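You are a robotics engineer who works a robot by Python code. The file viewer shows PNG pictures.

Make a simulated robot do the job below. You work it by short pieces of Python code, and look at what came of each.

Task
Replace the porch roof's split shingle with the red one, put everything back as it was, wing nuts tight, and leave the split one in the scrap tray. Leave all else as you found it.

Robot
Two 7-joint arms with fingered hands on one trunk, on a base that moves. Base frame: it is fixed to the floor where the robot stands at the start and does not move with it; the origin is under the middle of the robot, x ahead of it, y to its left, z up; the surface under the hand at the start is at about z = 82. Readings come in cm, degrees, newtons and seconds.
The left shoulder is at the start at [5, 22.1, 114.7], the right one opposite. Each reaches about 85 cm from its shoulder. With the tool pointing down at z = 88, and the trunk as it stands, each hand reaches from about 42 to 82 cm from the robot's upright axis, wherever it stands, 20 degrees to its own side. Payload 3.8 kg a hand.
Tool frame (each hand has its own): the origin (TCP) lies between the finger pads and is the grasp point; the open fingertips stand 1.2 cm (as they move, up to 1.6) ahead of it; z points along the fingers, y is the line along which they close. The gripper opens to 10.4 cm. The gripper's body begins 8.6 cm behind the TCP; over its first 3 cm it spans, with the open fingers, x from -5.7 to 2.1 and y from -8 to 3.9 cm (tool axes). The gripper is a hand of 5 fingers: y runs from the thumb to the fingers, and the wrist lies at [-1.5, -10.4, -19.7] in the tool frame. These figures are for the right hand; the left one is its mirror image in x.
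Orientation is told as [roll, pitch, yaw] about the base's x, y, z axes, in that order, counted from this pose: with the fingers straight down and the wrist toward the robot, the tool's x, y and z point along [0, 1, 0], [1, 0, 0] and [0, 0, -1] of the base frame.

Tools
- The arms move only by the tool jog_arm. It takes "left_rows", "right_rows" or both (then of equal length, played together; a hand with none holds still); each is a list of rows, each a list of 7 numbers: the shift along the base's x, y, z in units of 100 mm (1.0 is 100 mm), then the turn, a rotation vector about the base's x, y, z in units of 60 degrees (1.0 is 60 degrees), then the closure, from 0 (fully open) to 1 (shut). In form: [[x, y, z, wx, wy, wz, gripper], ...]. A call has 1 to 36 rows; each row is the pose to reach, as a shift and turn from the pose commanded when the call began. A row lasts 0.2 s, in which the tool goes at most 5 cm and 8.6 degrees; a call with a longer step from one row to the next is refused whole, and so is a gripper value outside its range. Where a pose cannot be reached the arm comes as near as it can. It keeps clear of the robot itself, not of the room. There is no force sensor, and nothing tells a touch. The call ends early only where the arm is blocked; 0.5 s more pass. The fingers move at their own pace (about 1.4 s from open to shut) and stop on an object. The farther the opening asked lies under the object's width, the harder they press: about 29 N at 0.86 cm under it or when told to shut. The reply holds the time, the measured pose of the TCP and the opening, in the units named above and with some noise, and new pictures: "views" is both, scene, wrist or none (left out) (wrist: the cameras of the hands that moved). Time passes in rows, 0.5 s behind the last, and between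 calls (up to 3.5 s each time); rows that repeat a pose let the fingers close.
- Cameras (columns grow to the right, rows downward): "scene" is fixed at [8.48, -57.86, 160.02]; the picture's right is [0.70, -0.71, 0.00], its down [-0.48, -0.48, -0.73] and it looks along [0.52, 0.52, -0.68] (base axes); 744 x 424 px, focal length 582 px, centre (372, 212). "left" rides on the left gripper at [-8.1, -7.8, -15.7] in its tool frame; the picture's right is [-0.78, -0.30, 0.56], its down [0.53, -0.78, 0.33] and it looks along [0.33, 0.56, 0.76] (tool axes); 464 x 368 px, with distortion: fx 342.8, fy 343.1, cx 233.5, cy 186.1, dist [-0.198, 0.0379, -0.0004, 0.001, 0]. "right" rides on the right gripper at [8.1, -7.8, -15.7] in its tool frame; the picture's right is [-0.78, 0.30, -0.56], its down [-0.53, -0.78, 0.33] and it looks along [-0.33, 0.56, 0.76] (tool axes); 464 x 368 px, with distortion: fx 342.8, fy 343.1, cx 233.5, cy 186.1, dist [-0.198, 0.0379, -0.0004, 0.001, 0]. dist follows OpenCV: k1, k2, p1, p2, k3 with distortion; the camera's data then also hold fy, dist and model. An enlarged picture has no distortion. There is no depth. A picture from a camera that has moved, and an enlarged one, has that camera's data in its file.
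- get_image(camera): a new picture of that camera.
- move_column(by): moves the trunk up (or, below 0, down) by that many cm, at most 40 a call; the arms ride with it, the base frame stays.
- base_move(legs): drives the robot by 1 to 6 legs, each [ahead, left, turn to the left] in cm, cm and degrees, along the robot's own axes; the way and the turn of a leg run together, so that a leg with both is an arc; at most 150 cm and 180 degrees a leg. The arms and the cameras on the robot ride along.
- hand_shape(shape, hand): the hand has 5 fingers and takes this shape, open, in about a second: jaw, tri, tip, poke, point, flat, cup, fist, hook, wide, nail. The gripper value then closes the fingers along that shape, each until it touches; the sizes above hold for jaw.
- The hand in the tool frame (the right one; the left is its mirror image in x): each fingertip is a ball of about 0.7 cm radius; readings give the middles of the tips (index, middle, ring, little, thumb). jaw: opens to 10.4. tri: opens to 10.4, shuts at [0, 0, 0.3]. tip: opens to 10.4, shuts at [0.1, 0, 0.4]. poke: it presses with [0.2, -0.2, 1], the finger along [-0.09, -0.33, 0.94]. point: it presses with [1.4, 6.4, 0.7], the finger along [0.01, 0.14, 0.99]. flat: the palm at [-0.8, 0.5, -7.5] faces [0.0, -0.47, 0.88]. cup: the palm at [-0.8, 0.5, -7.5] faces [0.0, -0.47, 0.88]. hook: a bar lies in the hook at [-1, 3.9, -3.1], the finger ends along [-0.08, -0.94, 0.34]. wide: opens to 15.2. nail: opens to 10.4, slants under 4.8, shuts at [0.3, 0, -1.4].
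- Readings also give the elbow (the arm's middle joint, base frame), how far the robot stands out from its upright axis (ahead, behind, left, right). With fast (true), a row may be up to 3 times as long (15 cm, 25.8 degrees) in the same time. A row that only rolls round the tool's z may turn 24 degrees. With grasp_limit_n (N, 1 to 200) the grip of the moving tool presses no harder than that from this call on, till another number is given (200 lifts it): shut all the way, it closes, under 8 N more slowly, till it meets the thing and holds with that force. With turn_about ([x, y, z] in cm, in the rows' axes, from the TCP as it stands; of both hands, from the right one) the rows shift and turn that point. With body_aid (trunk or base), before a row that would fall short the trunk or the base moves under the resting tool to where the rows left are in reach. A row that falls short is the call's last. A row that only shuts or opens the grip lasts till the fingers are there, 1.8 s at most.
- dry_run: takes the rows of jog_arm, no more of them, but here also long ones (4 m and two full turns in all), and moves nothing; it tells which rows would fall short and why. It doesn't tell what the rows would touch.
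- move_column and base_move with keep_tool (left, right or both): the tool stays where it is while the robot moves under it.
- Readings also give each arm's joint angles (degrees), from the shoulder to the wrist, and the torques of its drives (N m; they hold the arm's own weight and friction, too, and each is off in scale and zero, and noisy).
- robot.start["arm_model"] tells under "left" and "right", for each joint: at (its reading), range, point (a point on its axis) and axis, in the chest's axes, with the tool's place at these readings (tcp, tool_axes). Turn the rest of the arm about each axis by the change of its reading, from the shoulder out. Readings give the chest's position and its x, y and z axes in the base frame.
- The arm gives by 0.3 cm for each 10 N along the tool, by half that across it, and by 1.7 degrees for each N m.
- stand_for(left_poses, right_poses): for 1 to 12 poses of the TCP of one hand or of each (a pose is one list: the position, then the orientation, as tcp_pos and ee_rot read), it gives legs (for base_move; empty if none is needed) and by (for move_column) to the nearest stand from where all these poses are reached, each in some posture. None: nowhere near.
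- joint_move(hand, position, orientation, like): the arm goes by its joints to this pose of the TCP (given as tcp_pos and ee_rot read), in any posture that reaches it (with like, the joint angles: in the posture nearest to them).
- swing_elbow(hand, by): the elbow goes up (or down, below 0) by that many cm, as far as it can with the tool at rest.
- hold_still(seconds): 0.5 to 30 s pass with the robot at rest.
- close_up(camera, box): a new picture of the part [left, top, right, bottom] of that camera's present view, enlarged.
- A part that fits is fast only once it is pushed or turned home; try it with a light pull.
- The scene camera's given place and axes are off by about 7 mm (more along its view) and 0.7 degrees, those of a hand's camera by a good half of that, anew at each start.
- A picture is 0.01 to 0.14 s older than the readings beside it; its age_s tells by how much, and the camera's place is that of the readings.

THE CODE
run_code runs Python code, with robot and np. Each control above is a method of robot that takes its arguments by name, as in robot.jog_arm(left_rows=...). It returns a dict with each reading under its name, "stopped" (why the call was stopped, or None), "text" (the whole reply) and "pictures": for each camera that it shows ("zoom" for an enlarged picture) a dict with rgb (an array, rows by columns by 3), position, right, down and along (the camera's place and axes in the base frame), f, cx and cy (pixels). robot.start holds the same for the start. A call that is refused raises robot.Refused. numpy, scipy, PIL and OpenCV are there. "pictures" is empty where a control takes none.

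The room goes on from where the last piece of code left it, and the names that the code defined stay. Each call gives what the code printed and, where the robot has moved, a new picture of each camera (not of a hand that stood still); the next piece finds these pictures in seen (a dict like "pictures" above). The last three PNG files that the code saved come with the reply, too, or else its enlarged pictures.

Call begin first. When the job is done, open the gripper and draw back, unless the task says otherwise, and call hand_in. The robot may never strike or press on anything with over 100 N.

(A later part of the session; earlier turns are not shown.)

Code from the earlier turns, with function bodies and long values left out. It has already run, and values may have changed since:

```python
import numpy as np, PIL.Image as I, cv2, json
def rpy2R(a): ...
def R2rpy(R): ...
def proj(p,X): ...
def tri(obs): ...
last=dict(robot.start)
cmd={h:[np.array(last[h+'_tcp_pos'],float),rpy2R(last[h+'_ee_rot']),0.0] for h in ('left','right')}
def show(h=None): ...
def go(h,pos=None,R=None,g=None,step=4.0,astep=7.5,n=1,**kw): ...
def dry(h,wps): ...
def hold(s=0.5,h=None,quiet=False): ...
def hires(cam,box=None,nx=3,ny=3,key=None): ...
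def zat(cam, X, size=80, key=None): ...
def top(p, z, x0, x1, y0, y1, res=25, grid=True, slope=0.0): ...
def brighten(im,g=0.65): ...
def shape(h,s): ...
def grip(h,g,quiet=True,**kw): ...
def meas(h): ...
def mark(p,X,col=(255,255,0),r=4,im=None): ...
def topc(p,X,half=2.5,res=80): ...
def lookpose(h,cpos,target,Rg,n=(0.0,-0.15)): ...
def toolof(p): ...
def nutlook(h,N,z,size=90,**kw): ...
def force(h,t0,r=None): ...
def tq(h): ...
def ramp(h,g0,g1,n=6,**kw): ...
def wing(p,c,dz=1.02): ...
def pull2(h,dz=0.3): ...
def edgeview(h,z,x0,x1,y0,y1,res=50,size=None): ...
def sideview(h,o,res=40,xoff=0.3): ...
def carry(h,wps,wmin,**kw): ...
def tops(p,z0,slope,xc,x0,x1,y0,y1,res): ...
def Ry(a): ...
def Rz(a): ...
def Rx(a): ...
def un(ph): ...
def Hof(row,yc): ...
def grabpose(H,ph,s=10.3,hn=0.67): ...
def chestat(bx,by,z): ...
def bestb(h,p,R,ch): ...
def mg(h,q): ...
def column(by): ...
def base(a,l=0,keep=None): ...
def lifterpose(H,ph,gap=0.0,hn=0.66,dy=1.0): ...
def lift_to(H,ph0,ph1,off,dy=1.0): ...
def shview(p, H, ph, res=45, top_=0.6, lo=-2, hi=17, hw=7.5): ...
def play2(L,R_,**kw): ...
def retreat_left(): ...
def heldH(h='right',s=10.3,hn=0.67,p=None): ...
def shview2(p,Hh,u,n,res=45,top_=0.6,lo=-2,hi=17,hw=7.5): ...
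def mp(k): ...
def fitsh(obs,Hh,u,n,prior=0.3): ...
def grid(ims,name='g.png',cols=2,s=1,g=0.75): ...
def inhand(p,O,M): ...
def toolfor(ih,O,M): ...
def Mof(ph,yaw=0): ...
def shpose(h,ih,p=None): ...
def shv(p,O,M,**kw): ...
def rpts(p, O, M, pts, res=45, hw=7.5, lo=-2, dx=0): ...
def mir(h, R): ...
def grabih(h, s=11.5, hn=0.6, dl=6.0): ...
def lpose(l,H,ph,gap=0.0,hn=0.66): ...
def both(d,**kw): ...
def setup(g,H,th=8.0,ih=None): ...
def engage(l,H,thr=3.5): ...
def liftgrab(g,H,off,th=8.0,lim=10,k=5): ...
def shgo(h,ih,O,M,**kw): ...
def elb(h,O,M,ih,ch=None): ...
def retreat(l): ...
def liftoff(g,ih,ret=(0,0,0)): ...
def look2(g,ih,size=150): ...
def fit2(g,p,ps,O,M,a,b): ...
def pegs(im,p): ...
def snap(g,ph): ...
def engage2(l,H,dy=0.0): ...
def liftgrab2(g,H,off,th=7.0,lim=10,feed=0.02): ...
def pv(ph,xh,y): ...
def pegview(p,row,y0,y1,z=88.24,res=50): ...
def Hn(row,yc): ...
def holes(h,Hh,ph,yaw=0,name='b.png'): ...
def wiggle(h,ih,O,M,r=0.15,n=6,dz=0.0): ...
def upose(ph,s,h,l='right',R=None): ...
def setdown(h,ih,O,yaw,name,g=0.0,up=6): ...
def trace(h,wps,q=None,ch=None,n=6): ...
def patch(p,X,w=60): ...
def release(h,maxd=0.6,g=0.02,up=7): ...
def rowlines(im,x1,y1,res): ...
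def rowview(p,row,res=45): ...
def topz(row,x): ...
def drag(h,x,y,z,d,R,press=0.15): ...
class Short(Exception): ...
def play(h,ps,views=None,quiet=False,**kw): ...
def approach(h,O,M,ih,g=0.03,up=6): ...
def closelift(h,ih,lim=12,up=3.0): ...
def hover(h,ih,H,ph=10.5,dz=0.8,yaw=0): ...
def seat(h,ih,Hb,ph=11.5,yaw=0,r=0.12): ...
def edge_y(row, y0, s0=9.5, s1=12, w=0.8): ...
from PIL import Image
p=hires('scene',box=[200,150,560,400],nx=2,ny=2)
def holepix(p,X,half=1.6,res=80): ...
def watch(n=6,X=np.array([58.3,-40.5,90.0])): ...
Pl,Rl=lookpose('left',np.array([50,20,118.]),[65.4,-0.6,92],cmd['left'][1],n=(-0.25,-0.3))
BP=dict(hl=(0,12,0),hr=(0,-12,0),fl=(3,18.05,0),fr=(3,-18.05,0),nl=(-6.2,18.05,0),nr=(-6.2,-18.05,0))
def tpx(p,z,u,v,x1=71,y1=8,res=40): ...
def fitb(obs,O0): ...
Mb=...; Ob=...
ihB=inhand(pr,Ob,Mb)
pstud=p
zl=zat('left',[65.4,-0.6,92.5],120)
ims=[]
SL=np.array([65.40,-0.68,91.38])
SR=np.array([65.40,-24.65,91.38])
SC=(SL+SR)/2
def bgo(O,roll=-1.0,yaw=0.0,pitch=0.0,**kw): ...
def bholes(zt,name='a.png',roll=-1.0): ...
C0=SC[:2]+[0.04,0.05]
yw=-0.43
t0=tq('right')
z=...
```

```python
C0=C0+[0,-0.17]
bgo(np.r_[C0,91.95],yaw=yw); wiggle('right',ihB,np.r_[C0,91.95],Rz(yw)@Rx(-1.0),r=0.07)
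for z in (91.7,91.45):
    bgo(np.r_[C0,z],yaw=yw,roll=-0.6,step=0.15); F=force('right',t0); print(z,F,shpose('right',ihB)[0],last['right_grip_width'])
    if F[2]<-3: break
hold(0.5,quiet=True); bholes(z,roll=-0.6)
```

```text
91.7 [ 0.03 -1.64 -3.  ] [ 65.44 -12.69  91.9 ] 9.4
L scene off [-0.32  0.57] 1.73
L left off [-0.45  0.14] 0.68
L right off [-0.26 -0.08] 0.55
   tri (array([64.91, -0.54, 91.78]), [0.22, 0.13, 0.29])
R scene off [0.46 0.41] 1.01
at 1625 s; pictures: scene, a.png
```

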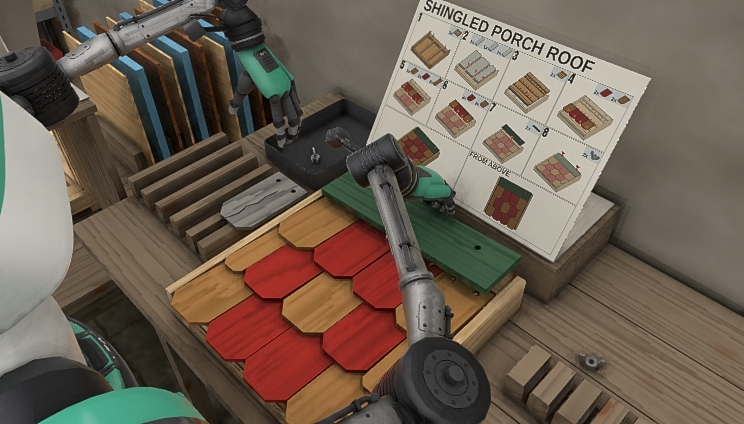

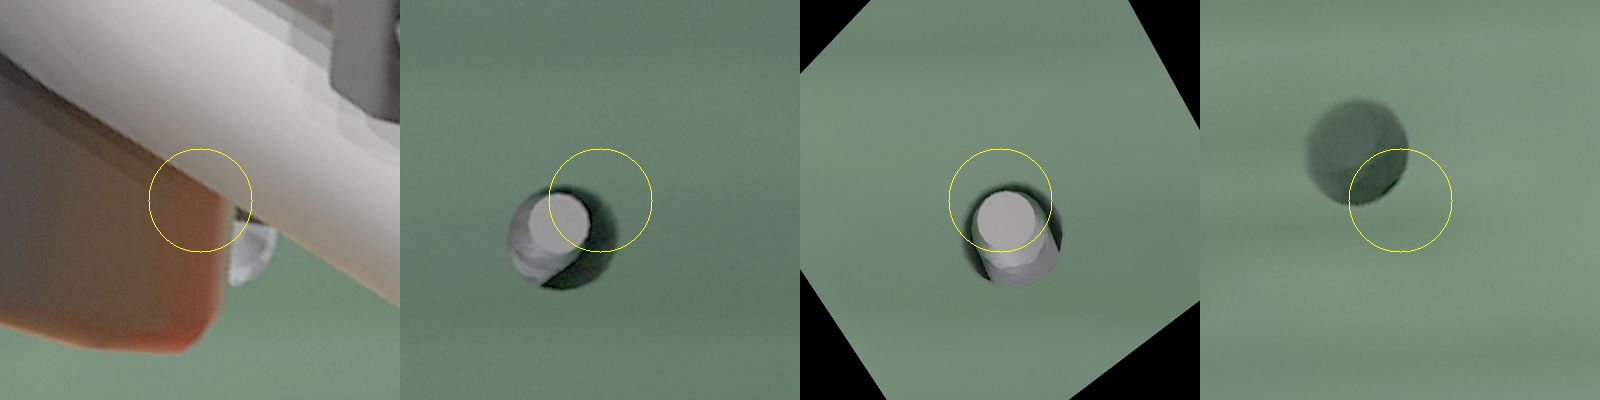

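```python
def rhole(zp=92.38):
    X=np.r_[SR[:2],zp]; z=zat('scene',X,60); c,d=holepix(z,X,half=1.5); return (c-X)[:2],d,z
for dx in (0.06,0.12,0.0,-0.06,-0.12,-0.18,0.18):
    bgo(np.r_[C0+[dx,0],91.75],yaw=yw+dx/12*57.3,roll=-0.6,n=2); o,d,z=rhole(); F=force('right',t0); print(dx,o,round(d,2),F,last['right_grip_width'])
    if o[1]<-0.08: break
Image.fromarray(z['rgb']).save('a.png')
```

```text
0.06 [0.06 0.06] 1.0 [ 0.15 -1.39 -0.28] 9.42
0.12 [0.32 0.12] 1.0 [ 0.43 -1.47 -0.69] 9.38
0.0 [0.02 0.04] 1.0 [-0.22 -1.11 -0.89] 9.38
-0.06 [0.01 0.04] 0.99 [-1.33 -1.58  0.36] 9.29
-0.12 [0.   0.04] 1.0 [-3.51 -1.59 -0.88] 9.31
-0.18 [-0.    0.04] 1.0 [-1.06 -2.26 -0.56] 9.31
0.18 [0.24 0.09] 1.0 [ 1.12 -1.01 -0.51] 9.42
at 1631 s; pictures: scene, a.png
```

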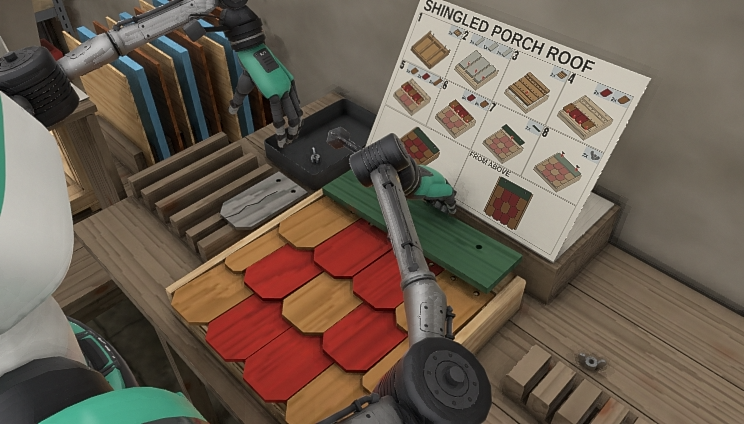

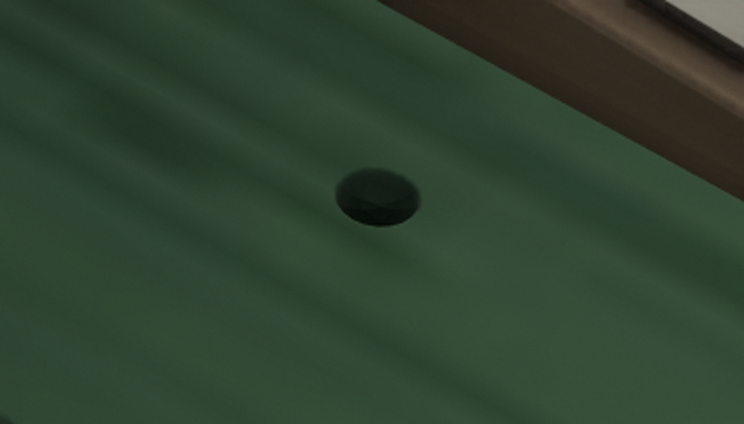

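```python
dx=0.07; yw2=yw+dx/12*57.3; C1=C0+[dx,0.06]
bgo(np.r_[C1,91.75],yaw=yw2,roll=-0.6,n=2); print(rhole()[:2])
for ro in (0.2,1.0,1.8):
    z=91.75-12*np.sin(np.radians(ro+0.6))
    bgo(np.r_[C1,z],yaw=yw2,roll=ro,n=2); o,d,zz_=rhole(); F=force('right',t0); print(ro,z,o,F,last['right_grip_width'])
    if F[2]<-4: break
zl=zat('left',SL,100); grid([zz_['rgb'],brighten(zl['rgb'],0.7)],'a.png')
```

```text
(array([0.04, 0.01]), np.float64(0.9969566789027929))
0.2 91.58245383593025 [-0.    0.04] [-0.42 -0.3   0.03] 9.53
1.0 91.41494033531717 [-0.2  -0.14] [-0.2  -0.06 -1.06] 9.52
1.8 91.2474921552496 [-0.58 -0.38] [-0.58 -1.01 -0.68] 9.47
at 1633 s; pictures: scene, right, a.png
```

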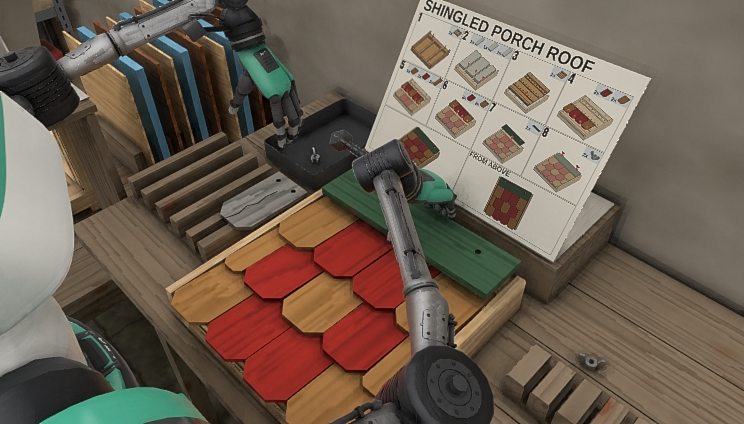

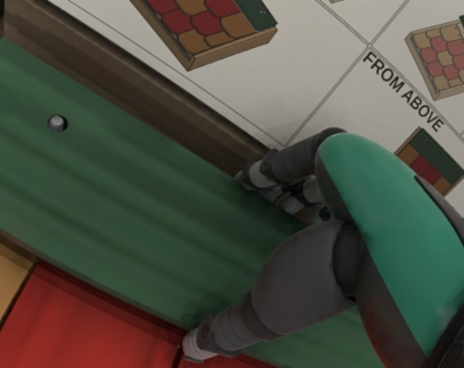

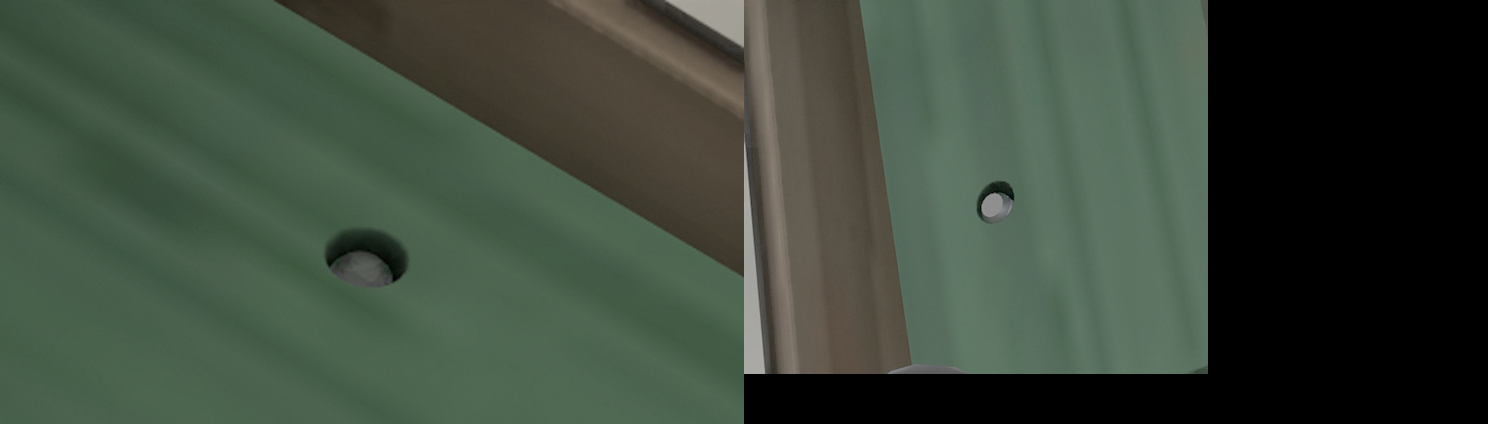

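```python
for z in (90.95,90.65,90.35,90.1,89.9,89.7):
    bgo(np.r_[C1,z],yaw=yw2,roll=2.4,n=2); F=force('right',t0); print(z,F,shpose('right',ihB)[0],last['right_grip_width'])
    if F[2]<-4: break
hold(0.5,quiet=True)
pscene=hires('scene',box=[280,120,600,340],nx=2,ny=2); pr=hires('right',nx=2,ny=2)
grid([brighten(top(pr,90,57,71,-33,8,res=40),0.7),top(pscene,90,57,71,-33,8,res=40)],'a.png',cols=1)
```

```text
90.95 [ 0.99  0.67 -1.55] [ 65.45 -12.82  90.97] 9.47
90.65 [-0.12  0.31 -0.41] [ 65.71 -12.66  90.65] 9.47
90.35 [ 0.36 -0.2  -1.15] [ 65.56 -12.6   90.46] 9.47
90.1 [-0.13  0.66 -0.88] [ 65.52 -12.64  90.12] 9.47
89.9 [-0.04  0.1  -0.98] [ 65.52 -12.76  89.98] 9.48
89.7 [-0.31  1.28 -4.11] [ 65.43 -12.55  89.92] 9.48
at 1637 s; pictures: scene, right, a.png
```

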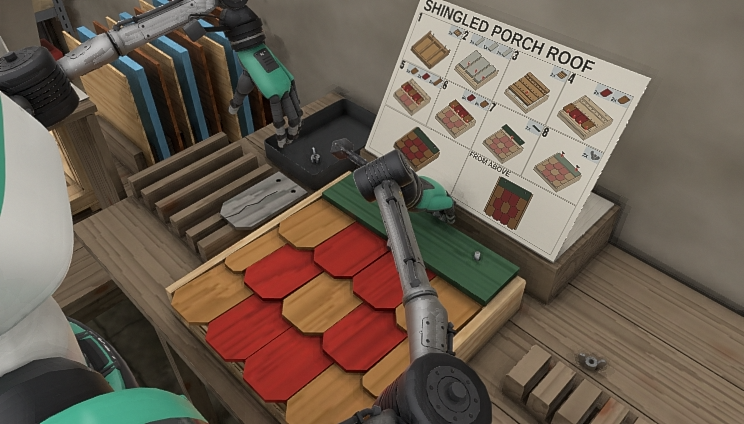

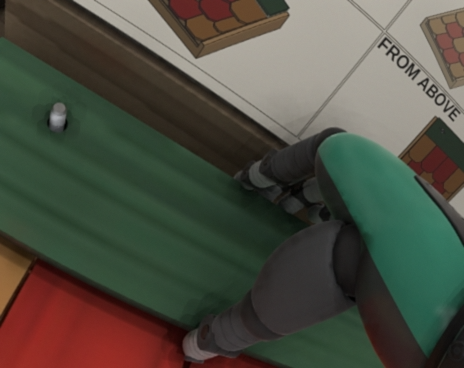

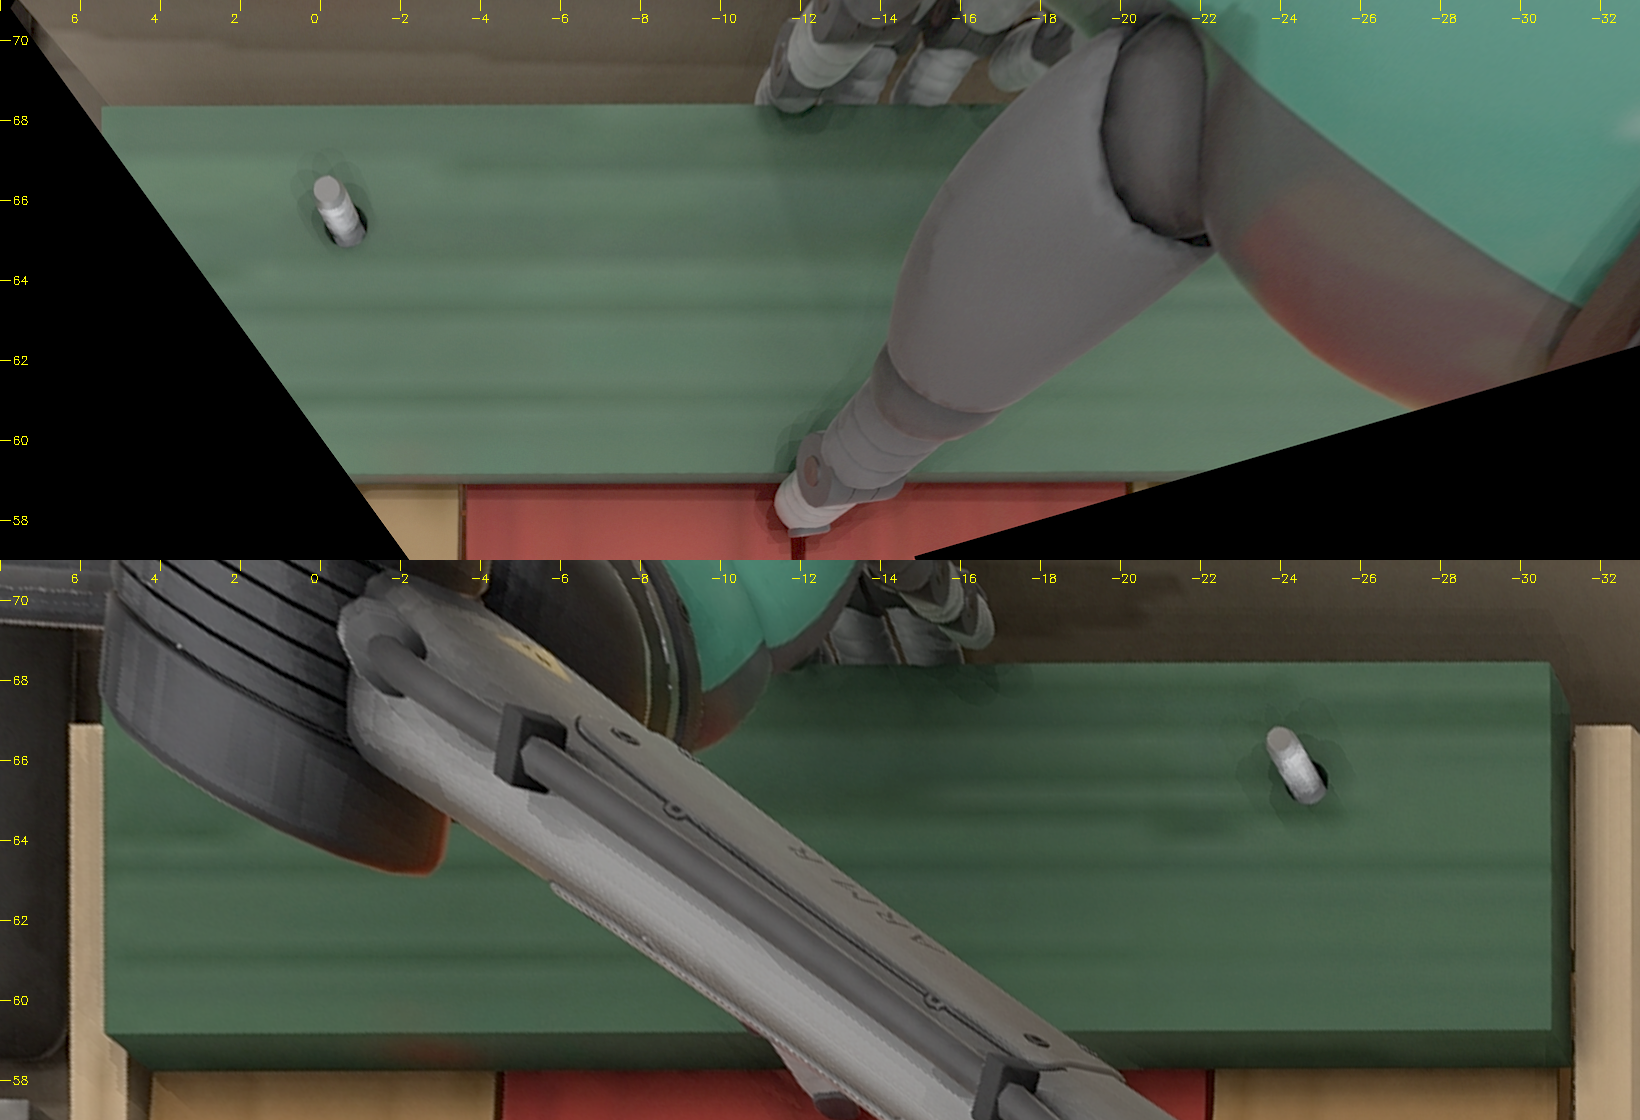

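```python
bgo(np.r_[C1,89.85],yaw=yw2,roll=2.4); grip('right',0.0); hold(0.6,quiet=True); print(last['right_fingertips'])
go('right',cmd['right'][0]+[0,0,6],step=1.2,quiet=True)
go('right',[58,-44,100],[0,0,10],quiet=True); hold(0.6,quiet=True)
pscene=hires('scene',box=[280,120,600,340],nx=2,ny=2)
grid([top(pscene,90,57,71,-33,8,res=40)],'a.png',cols=1)
grid([zat('scene',[62,-30.7,89.5],70)['rgb'],zat('scene',[60,5.5,89.5],70)['rgb'],brighten(zat('left',[62,5.5,89.5],130)['rgb'],0.7),brighten(zat('right',[63,-30.7,89.5],130)['rgb'],0.7)],'b.png',cols=2)
```

```text
[[0.58, 5.3, 0.55], [-1.08, 5.44, 0.5], [-2.84, 5.37, 0.12], [-4.3, 5.01, -1.56], [0.07, -5.78, 0.2]]
at 1648 s; pictures: scene, right, a.png, b.png
```

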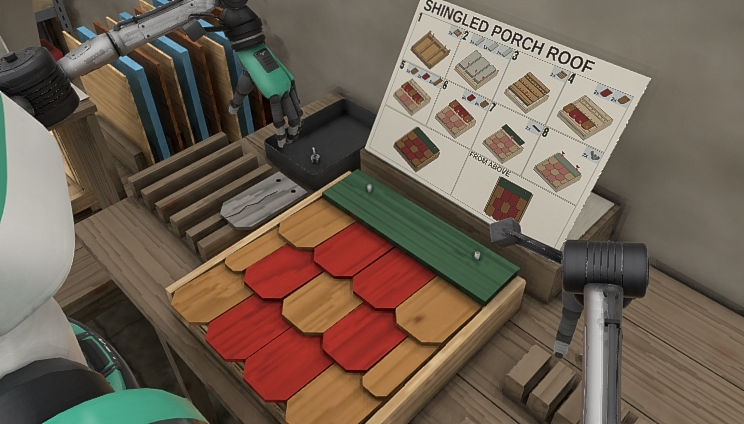

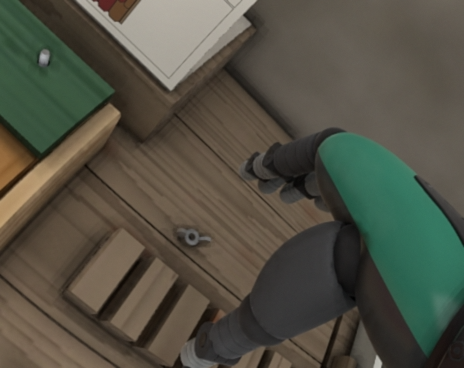

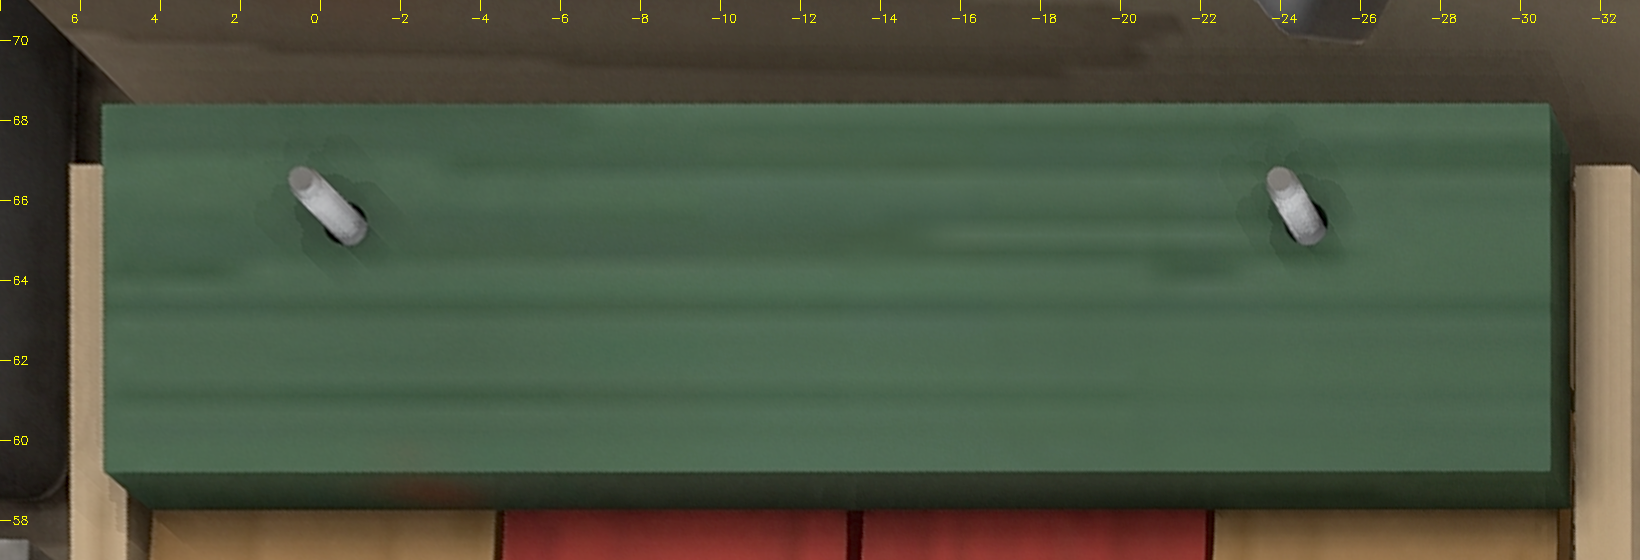

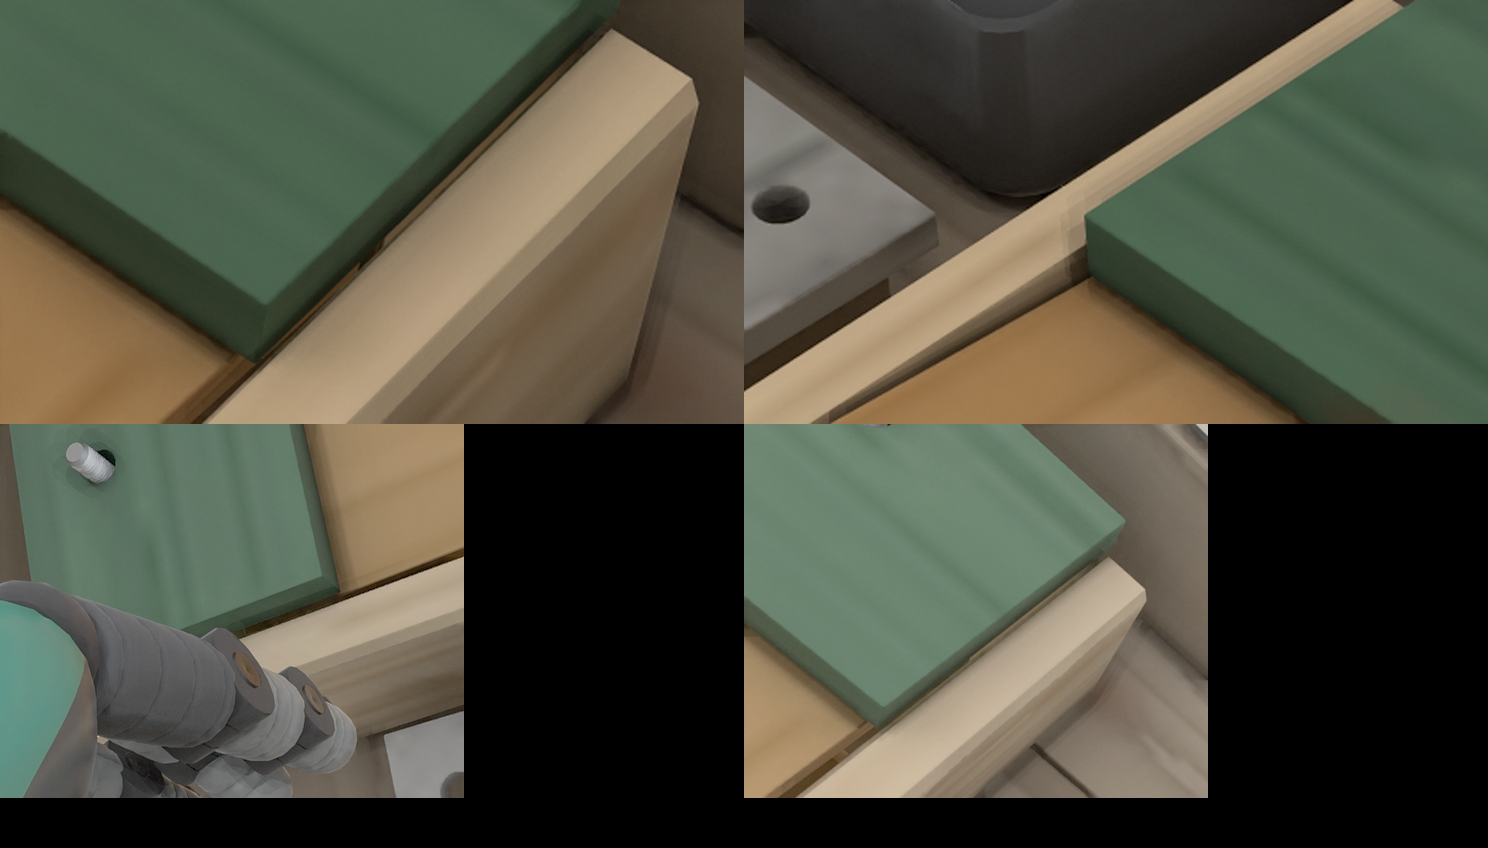

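```python
go('left',[54,12,102],[0,0,-50],quiet=True); print(last['left_elbow'])
base(2.0,0.6)
column(-7.5)
show()
NR0=np.array([66.05,-46.2]); NL0=np.array([70.89,20.9])
print(dry('right',[(np.r_[NR0,95],[0,0,22]),(np.r_[NR0,83.1],[0,0,22])]))
print(dry('left',[(np.r_[NL0,95],[0,0,-29]),(np.r_[NL0,83.45],[0,0,-29])]))
```

```text
[19.24, 34.84, 115.27]
base [3.08, -12.37, -0.3] chest [3.85, -12.74, 116.49] elbows [21.22, 35.46, 115.17] [21.27, -60.25, 111.47]
chest [6.5, -12.7, 108.84] elbows [23.69, 35.58, 108.74] [24.01, -60.6, 105.14]
left pos [56.11, 12.83, 102.14] rot [-0.1, -0.1, -50.0] w 10.09 q [100.7, 68.7, -64.9, 100.7, 104.5, -77.4, -16.3] err [0. 0. 0.] t 1655.8
right pos [60.17, -43.46, 100.05] rot [0.0, 0.0, 10.0] w 9.92 q [82.5, 66.0, -45.8, 103.6, 73.5, -82.2, 21.2] err [0. 0. 0.] t 1655.8
every row is in reach
right fingertips at the last pose, as now bent (base frame): [[71.3, -43.4, 82.8], [72.0, -45.0, 82.7], [72.6, -46.4, 83.1], [72.9, -48.1, 85.0], [60.6, -48.4, 82.9]]
every row is in reach
left fingertips at the last pose, as now bent (base frame): [[75.6, 17.6, 83.1], [76.5, 19.0, 83.0], [77.4, 20.5, 83.4], [77.9, 21.9, 85.3], [65.8, 23.7, 83.2]]
at 1656 s; pictures: scene, right, left
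```

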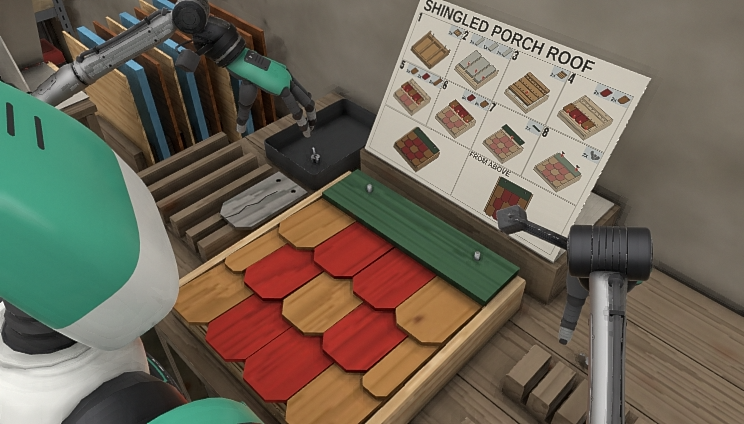

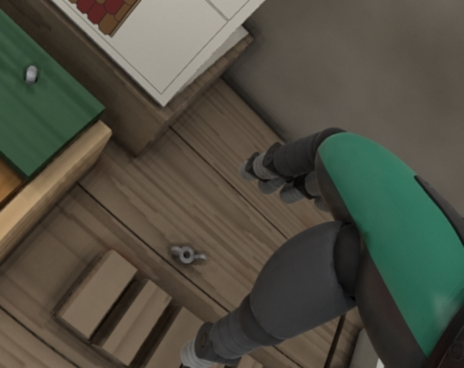

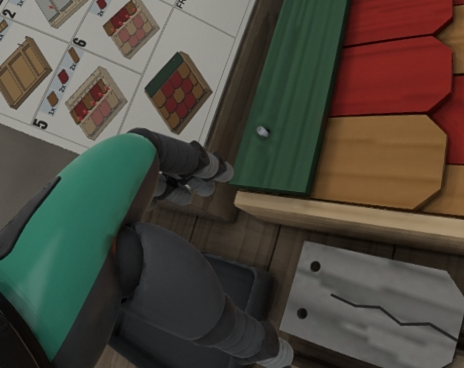

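```python
shape('right','tri'); hold(0.5,quiet=True)
go('right',np.r_[NR0,93],[0,0,22],g=0.55,quiet=True); go('right',np.r_[NR0,87],step=2,quiet=True); hold(0.6,quiet=True)
print(last['right_fingertips'],last['right_grip_width'])
p,d,im=nutlook('right',NR0,83.2); c=toolof(p)[0]+d; a,im2=wing(p,c); print('wing',a)
grid([brighten(p['rgb'],0.7),brighten(im,0.7),brighten(im2,0.7)],'a.png',cols=3)
```

```text
[[0.84, 3.09, 0.43], [-0.93, 3.07, 0.39], [-2.49, -0.66, -5.52], [-3.6, -0.8, -6.22], [-0.03, -3.15, 0.29]] 4.72
hub [ 65.86 -46.15  83.2 ] score 20.2 in tool [ 0.07 -0.25  3.66] hub-tcp [-0.26 -0.04 -3.66]
wing 23.0
at 1660 s; pictures: scene, right, a.png
```

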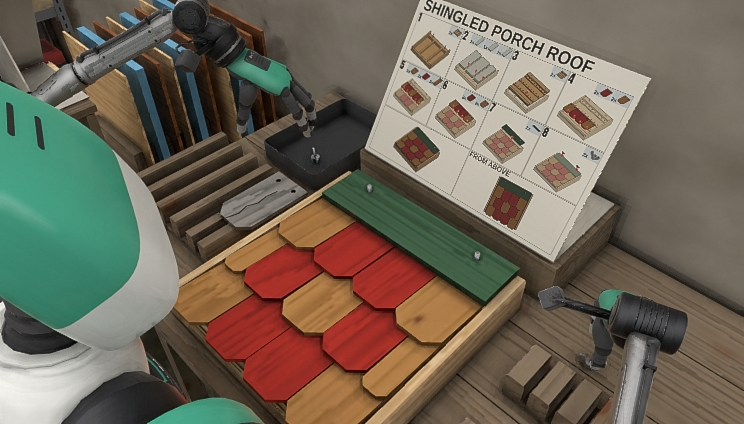

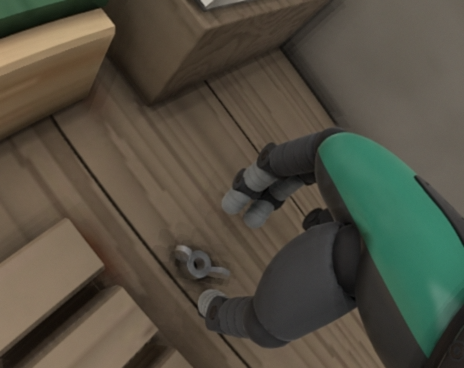

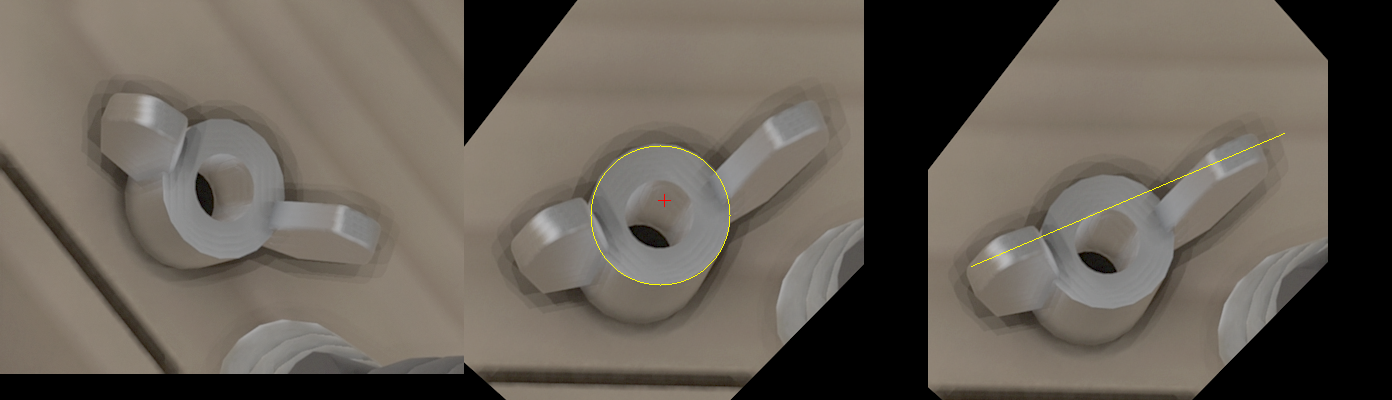

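```python
NR0=np.array([65.86,-46.15])
go('right',np.r_[NR0,84.3],[0,0,23],step=1.0,quiet=True); t0=tq('right')
for z in (83.8,83.5,83.3):
    go('right',np.r_[NR0,z],quiet=True); F=force('right',t0); print(z,F,meas('right')[0])
    if F[2]<-3: break
p,d,im=nutlook('right',NR0,83.25); c=toolof(p)[0]+d; a,im2=wing(p,c); print('wing',a)
grid([brighten(p['rgb'],0.7),brighten(im,0.7),brighten(im2,0.7)],'a.png',cols=3)
```

```text
83.8 [ 1.26  0.41 -1.07] [ 65.92 -46.15  83.76]
83.5 [ 0.86  0.22 -0.42] [ 65.87 -46.11  83.51]
83.3 [ 1.81  0.26 -1.71] [ 65.85 -46.26  83.46]
hub [ 65.83 -46.27  83.25] score 18.0 in tool [-0.05 -0.12  0.07] hub-tcp [-0.09 -0.09 -0.07]
wing 24.000000000000014
at 1663 s; pictures: scene, right, a.png
```

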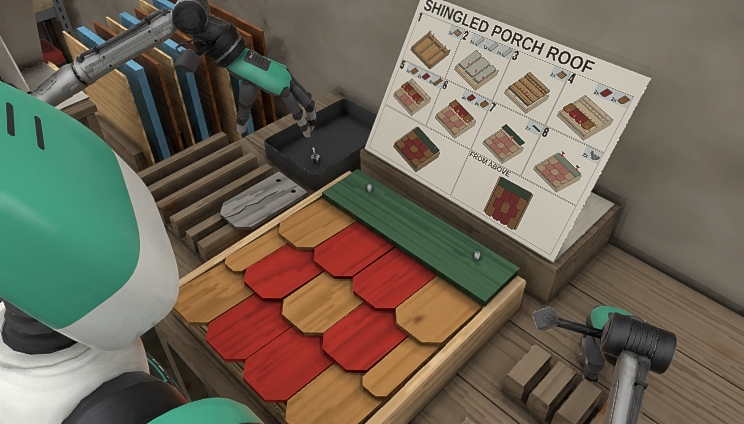

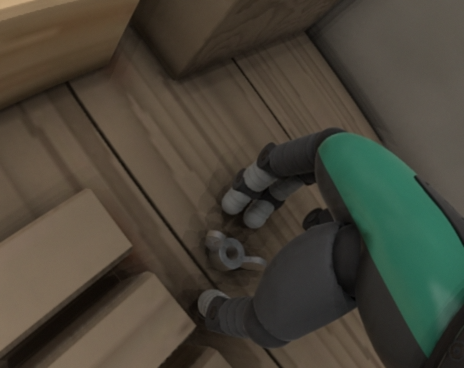

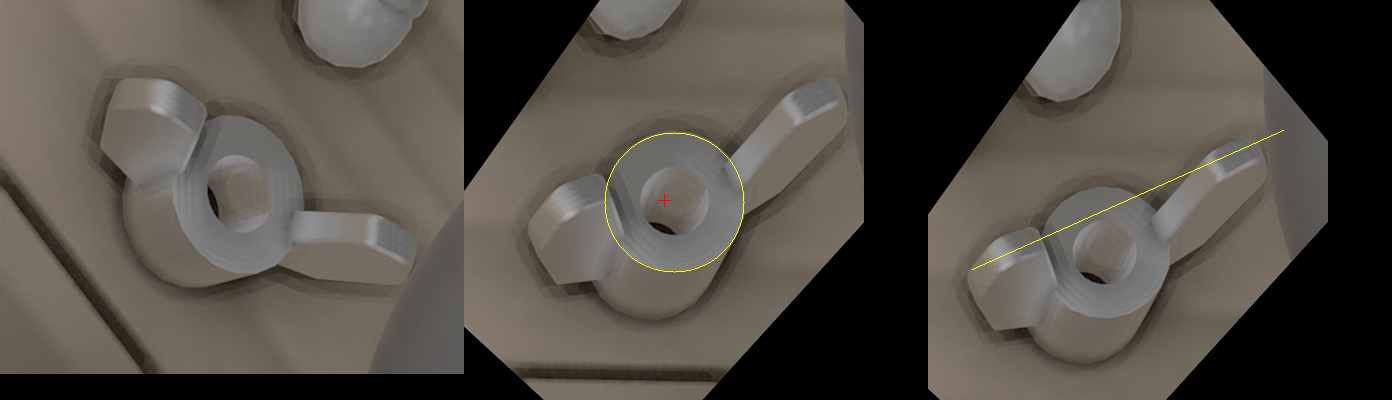

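```python
go('right',np.r_[NR0+[-0.08,-0.08],83.38],[0,0,24],quiet=True)
r=play('right',[(cmd['right'][0],cmd['right'][1],1.0)]*8,quiet=True,grasp_limit_n=6); print(r['right_grip_width'],r['right_fingertips'])
p1,d,im1=nutlook('right',NR0,83.25)
go('right',cmd['right'][0]+[0,0,0.8],step=0.4,quiet=True); go('right',cmd['right'][0]+[0,0,1.5],step=0.8,quiet=True); hold(0.8,quiet=True); print(last['right_grip_width'],last['right_fingertips'])
P=meas('right')[0]; p,d,im=nutlook('right',P[:2],P[2]-0.1)
grid([brighten(p1['rgb'],0.7),brighten(p['rgb'],0.7),brighten(im,0.7)],'a.png',cols=3)
```

```text
1.19 [[0.88, 0.91, 0.41], [-0.92, 1.09, 0.35], [-2.51, -0.48, -6.44], [-3.71, -0.65, -6.93], [-0.02, -1.46, 0.13]]
hub [ 65.72 -46.54  83.25] score 7.1 in tool [-0.16 -0.18  0.14] hub-tcp [-0.1  -0.22 -0.14]
1.19 [[0.88, 0.91, 0.41], [-0.92, 1.09, 0.35], [-2.6, -0.49, -6.59], [-3.71, -0.65, -6.93], [-0.02, -1.46, 0.13]]
hub [ 65.39 -46.04  85.56] score 6.1 in tool [ 0.34 -0.2   0.13] hub-tcp [-0.32  0.23 -0.13]
at 1669 s; pictures: scene, right, a.png
```

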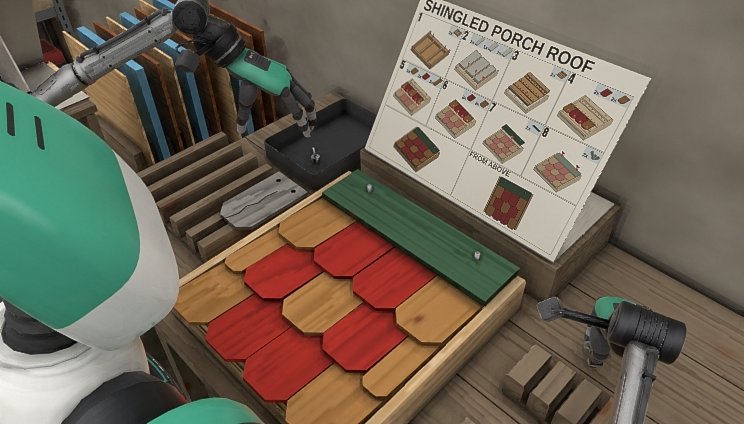

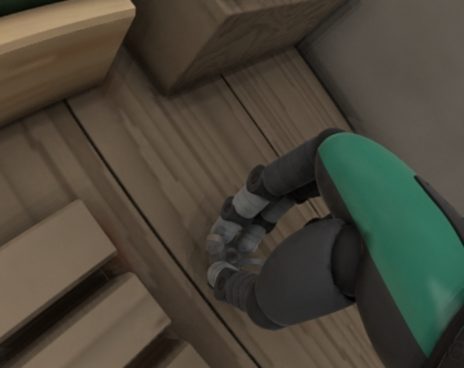

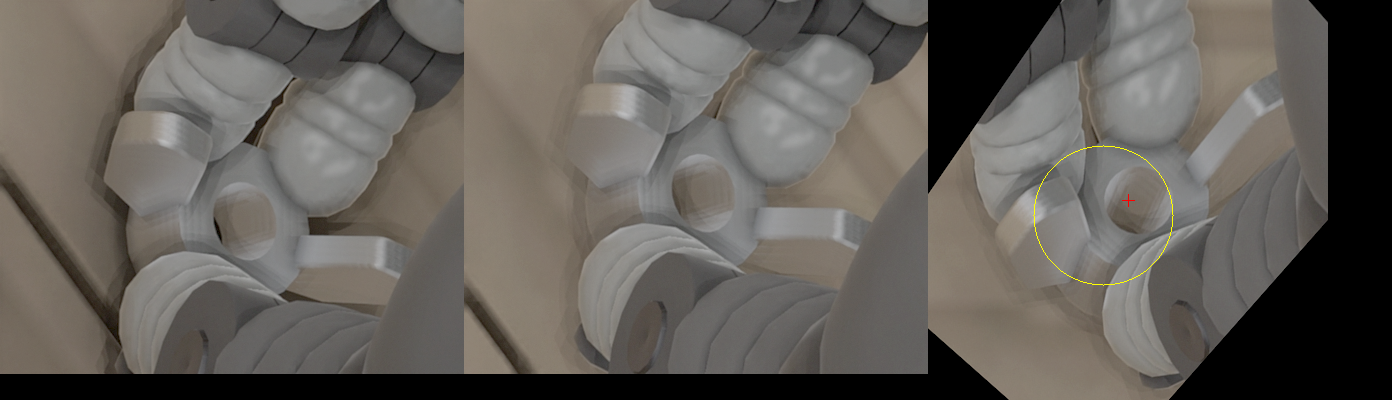

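```python
Pl,Rl=lookpose('left',np.array([45,2,112.]),SR,rpy2R([0,0,-70]),n=(-0.25,-0.3)); print(Pl,R2rpy(Rl),dry('left',[(Pl,Rl)]))
print(dry('right',[([65.5,-45,96],[0,0,24]),(np.r_[SR[:2],96],[0,0,60]),(np.r_[SR[:2],94],[0,0,90]),(np.r_[SR[:2],91.3],[0,0,90]),(np.r_[SR[:2],91.3],[0,0,0]),(np.r_[SR[:2],91.3],[0,0,-80])]))
carry('right',[([65.6,-46,96],None),(np.r_[SR[:2],96],rpy2R([0,0,55])),(np.r_[SR[:2],94.2],rpy2R([0,0,85]))],0.7,step=2.5)
show('right')
```

```text
[53.89 -3.02 95.48] [ -3.33   1.3  -74.43] every row is in reach
left fingertips at the last pose, as now bent (base frame): [[54.8, -8.8, 95.1], [56.4, -8.3, 94.9], [58.1, -8.0, 95.2], [59.6, -7.4, 97.0], [52.3, 2.6, 95.4]]
every row is in reach
right fingertips at the last pose, as now bent (base frame): [[66.5, -25.4, 90.9], [64.7, -26.0, 90.9], [62.8, -24.6, 97.9], [61.7, -24.7, 98.3], [65.2, -23.2, 91.1]]
carried [ 65.37 -24.7   94.25] [0.1, -0.3, 85.1] 0.86
right pos [65.37, -24.7, 94.25] rot [0.1, -0.3, 85.1] w 0.86 q [89.0, 28.1, -51.2, 63.7, 94.4, -90.4, -52.7] err [-0.03 -0.05  0.05] t 1674.4
at 1674 s; pictures: scene, right
```

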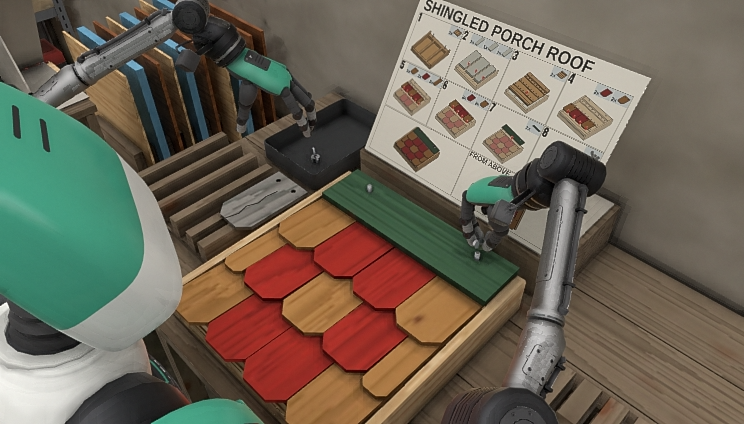

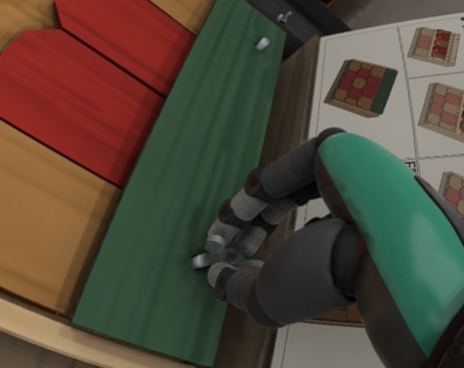

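```python
Pl,Rl=lookpose('left',np.array([44,4,113.]),SR,rpy2R([0,0,-70]),n=(-0.25,-0.3)); print(Pl)
go('left',Pl+[0,0,3],Rl,quiet=True,step=3); go('left',Pl,Rl,quiet=True,step=3); hold(0.6,quiet=True)
print(last['right_fingertips'],last['right_grip_width'])
def view3(N,z,h='right',o='left',name='a.png'):
    a=zat(h,np.r_[N,z],100); b=zat(o,np.r_[N,z],78); c=zat('scene',np.r_[N,z],62)
    grid([brighten(a['rgb'],0.7),brighten(b['rgb'],0.7),c['rgb']],name,cols=3); return a,b,c
a,b,c=view3(SR[:2],92.8)
```

```text
[52.85 -1.24 96.52]
[[0.86, 0.76, 0.46], [-0.87, 1.15, 0.39], [-2.48, -0.47, -6.49], [-3.71, -0.65, -6.93], [0.18, -1.42, 0.26]] 0.81
at 1677 s; pictures: scene, left, a.png
```

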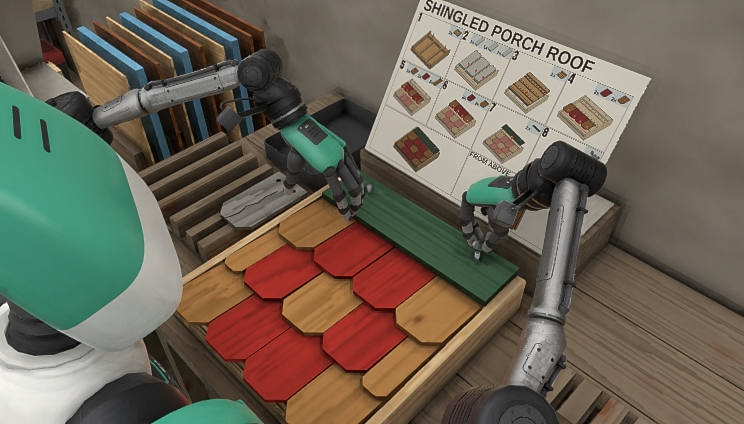

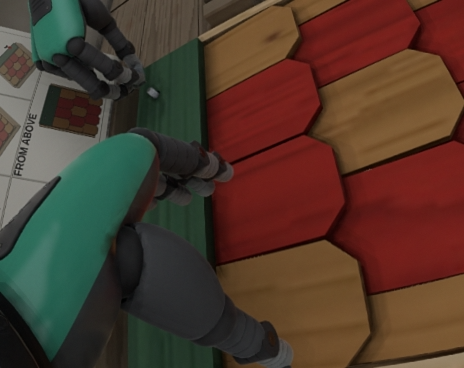

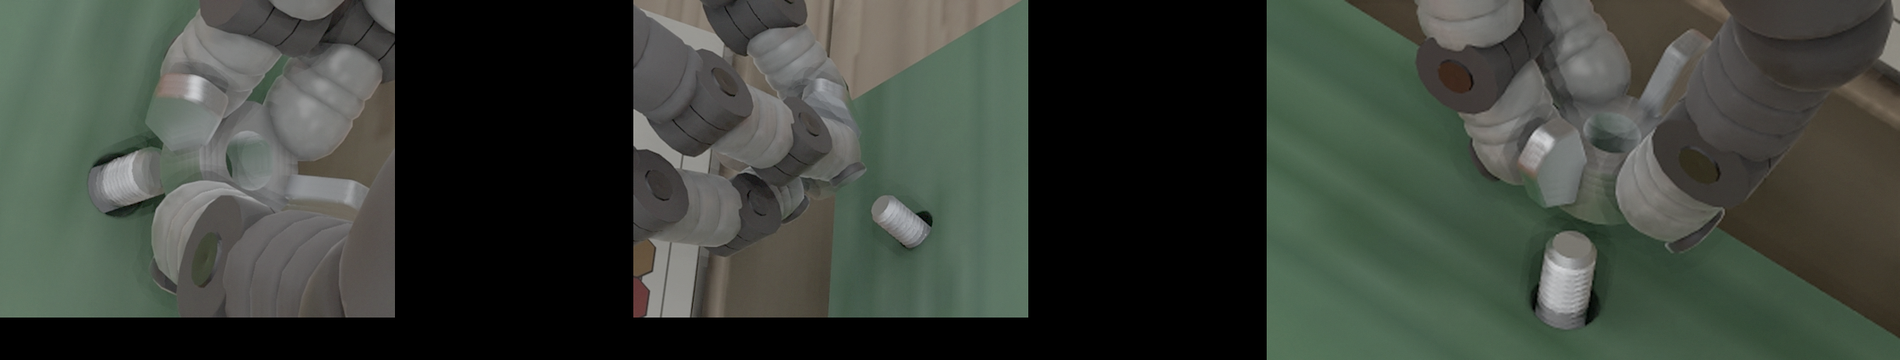

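```python
a=zat('right',np.r_[SR[:2],93.8],78); c=zat('scene',np.r_[SR[:2],93.3],50)
A=cv2.resize(brighten(a['rgb'],0.7),None,fx=2,fy=2,interpolation=cv2.INTER_CUBIC); C=cv2.resize(brighten(c['rgb'],0.8),None,fx=2,fy=2,interpolation=cv2.INTER_CUBIC)[:,300:1200]
print(A.shape,C.shape); H_=max(A.shape[0],C.shape[0]); out=np.zeros((H_,A.shape[1]+C.shape[1],3),np.uint8); out[:A.shape[0],:A.shape[1]]=A; out[:C.shape[0],A.shape[1]:]=C; Image.fromarray(out).save('a.png')
```

```text
(748, 928, 3) (848, 900, 3)
at 1677 s; pictures: a.png
```

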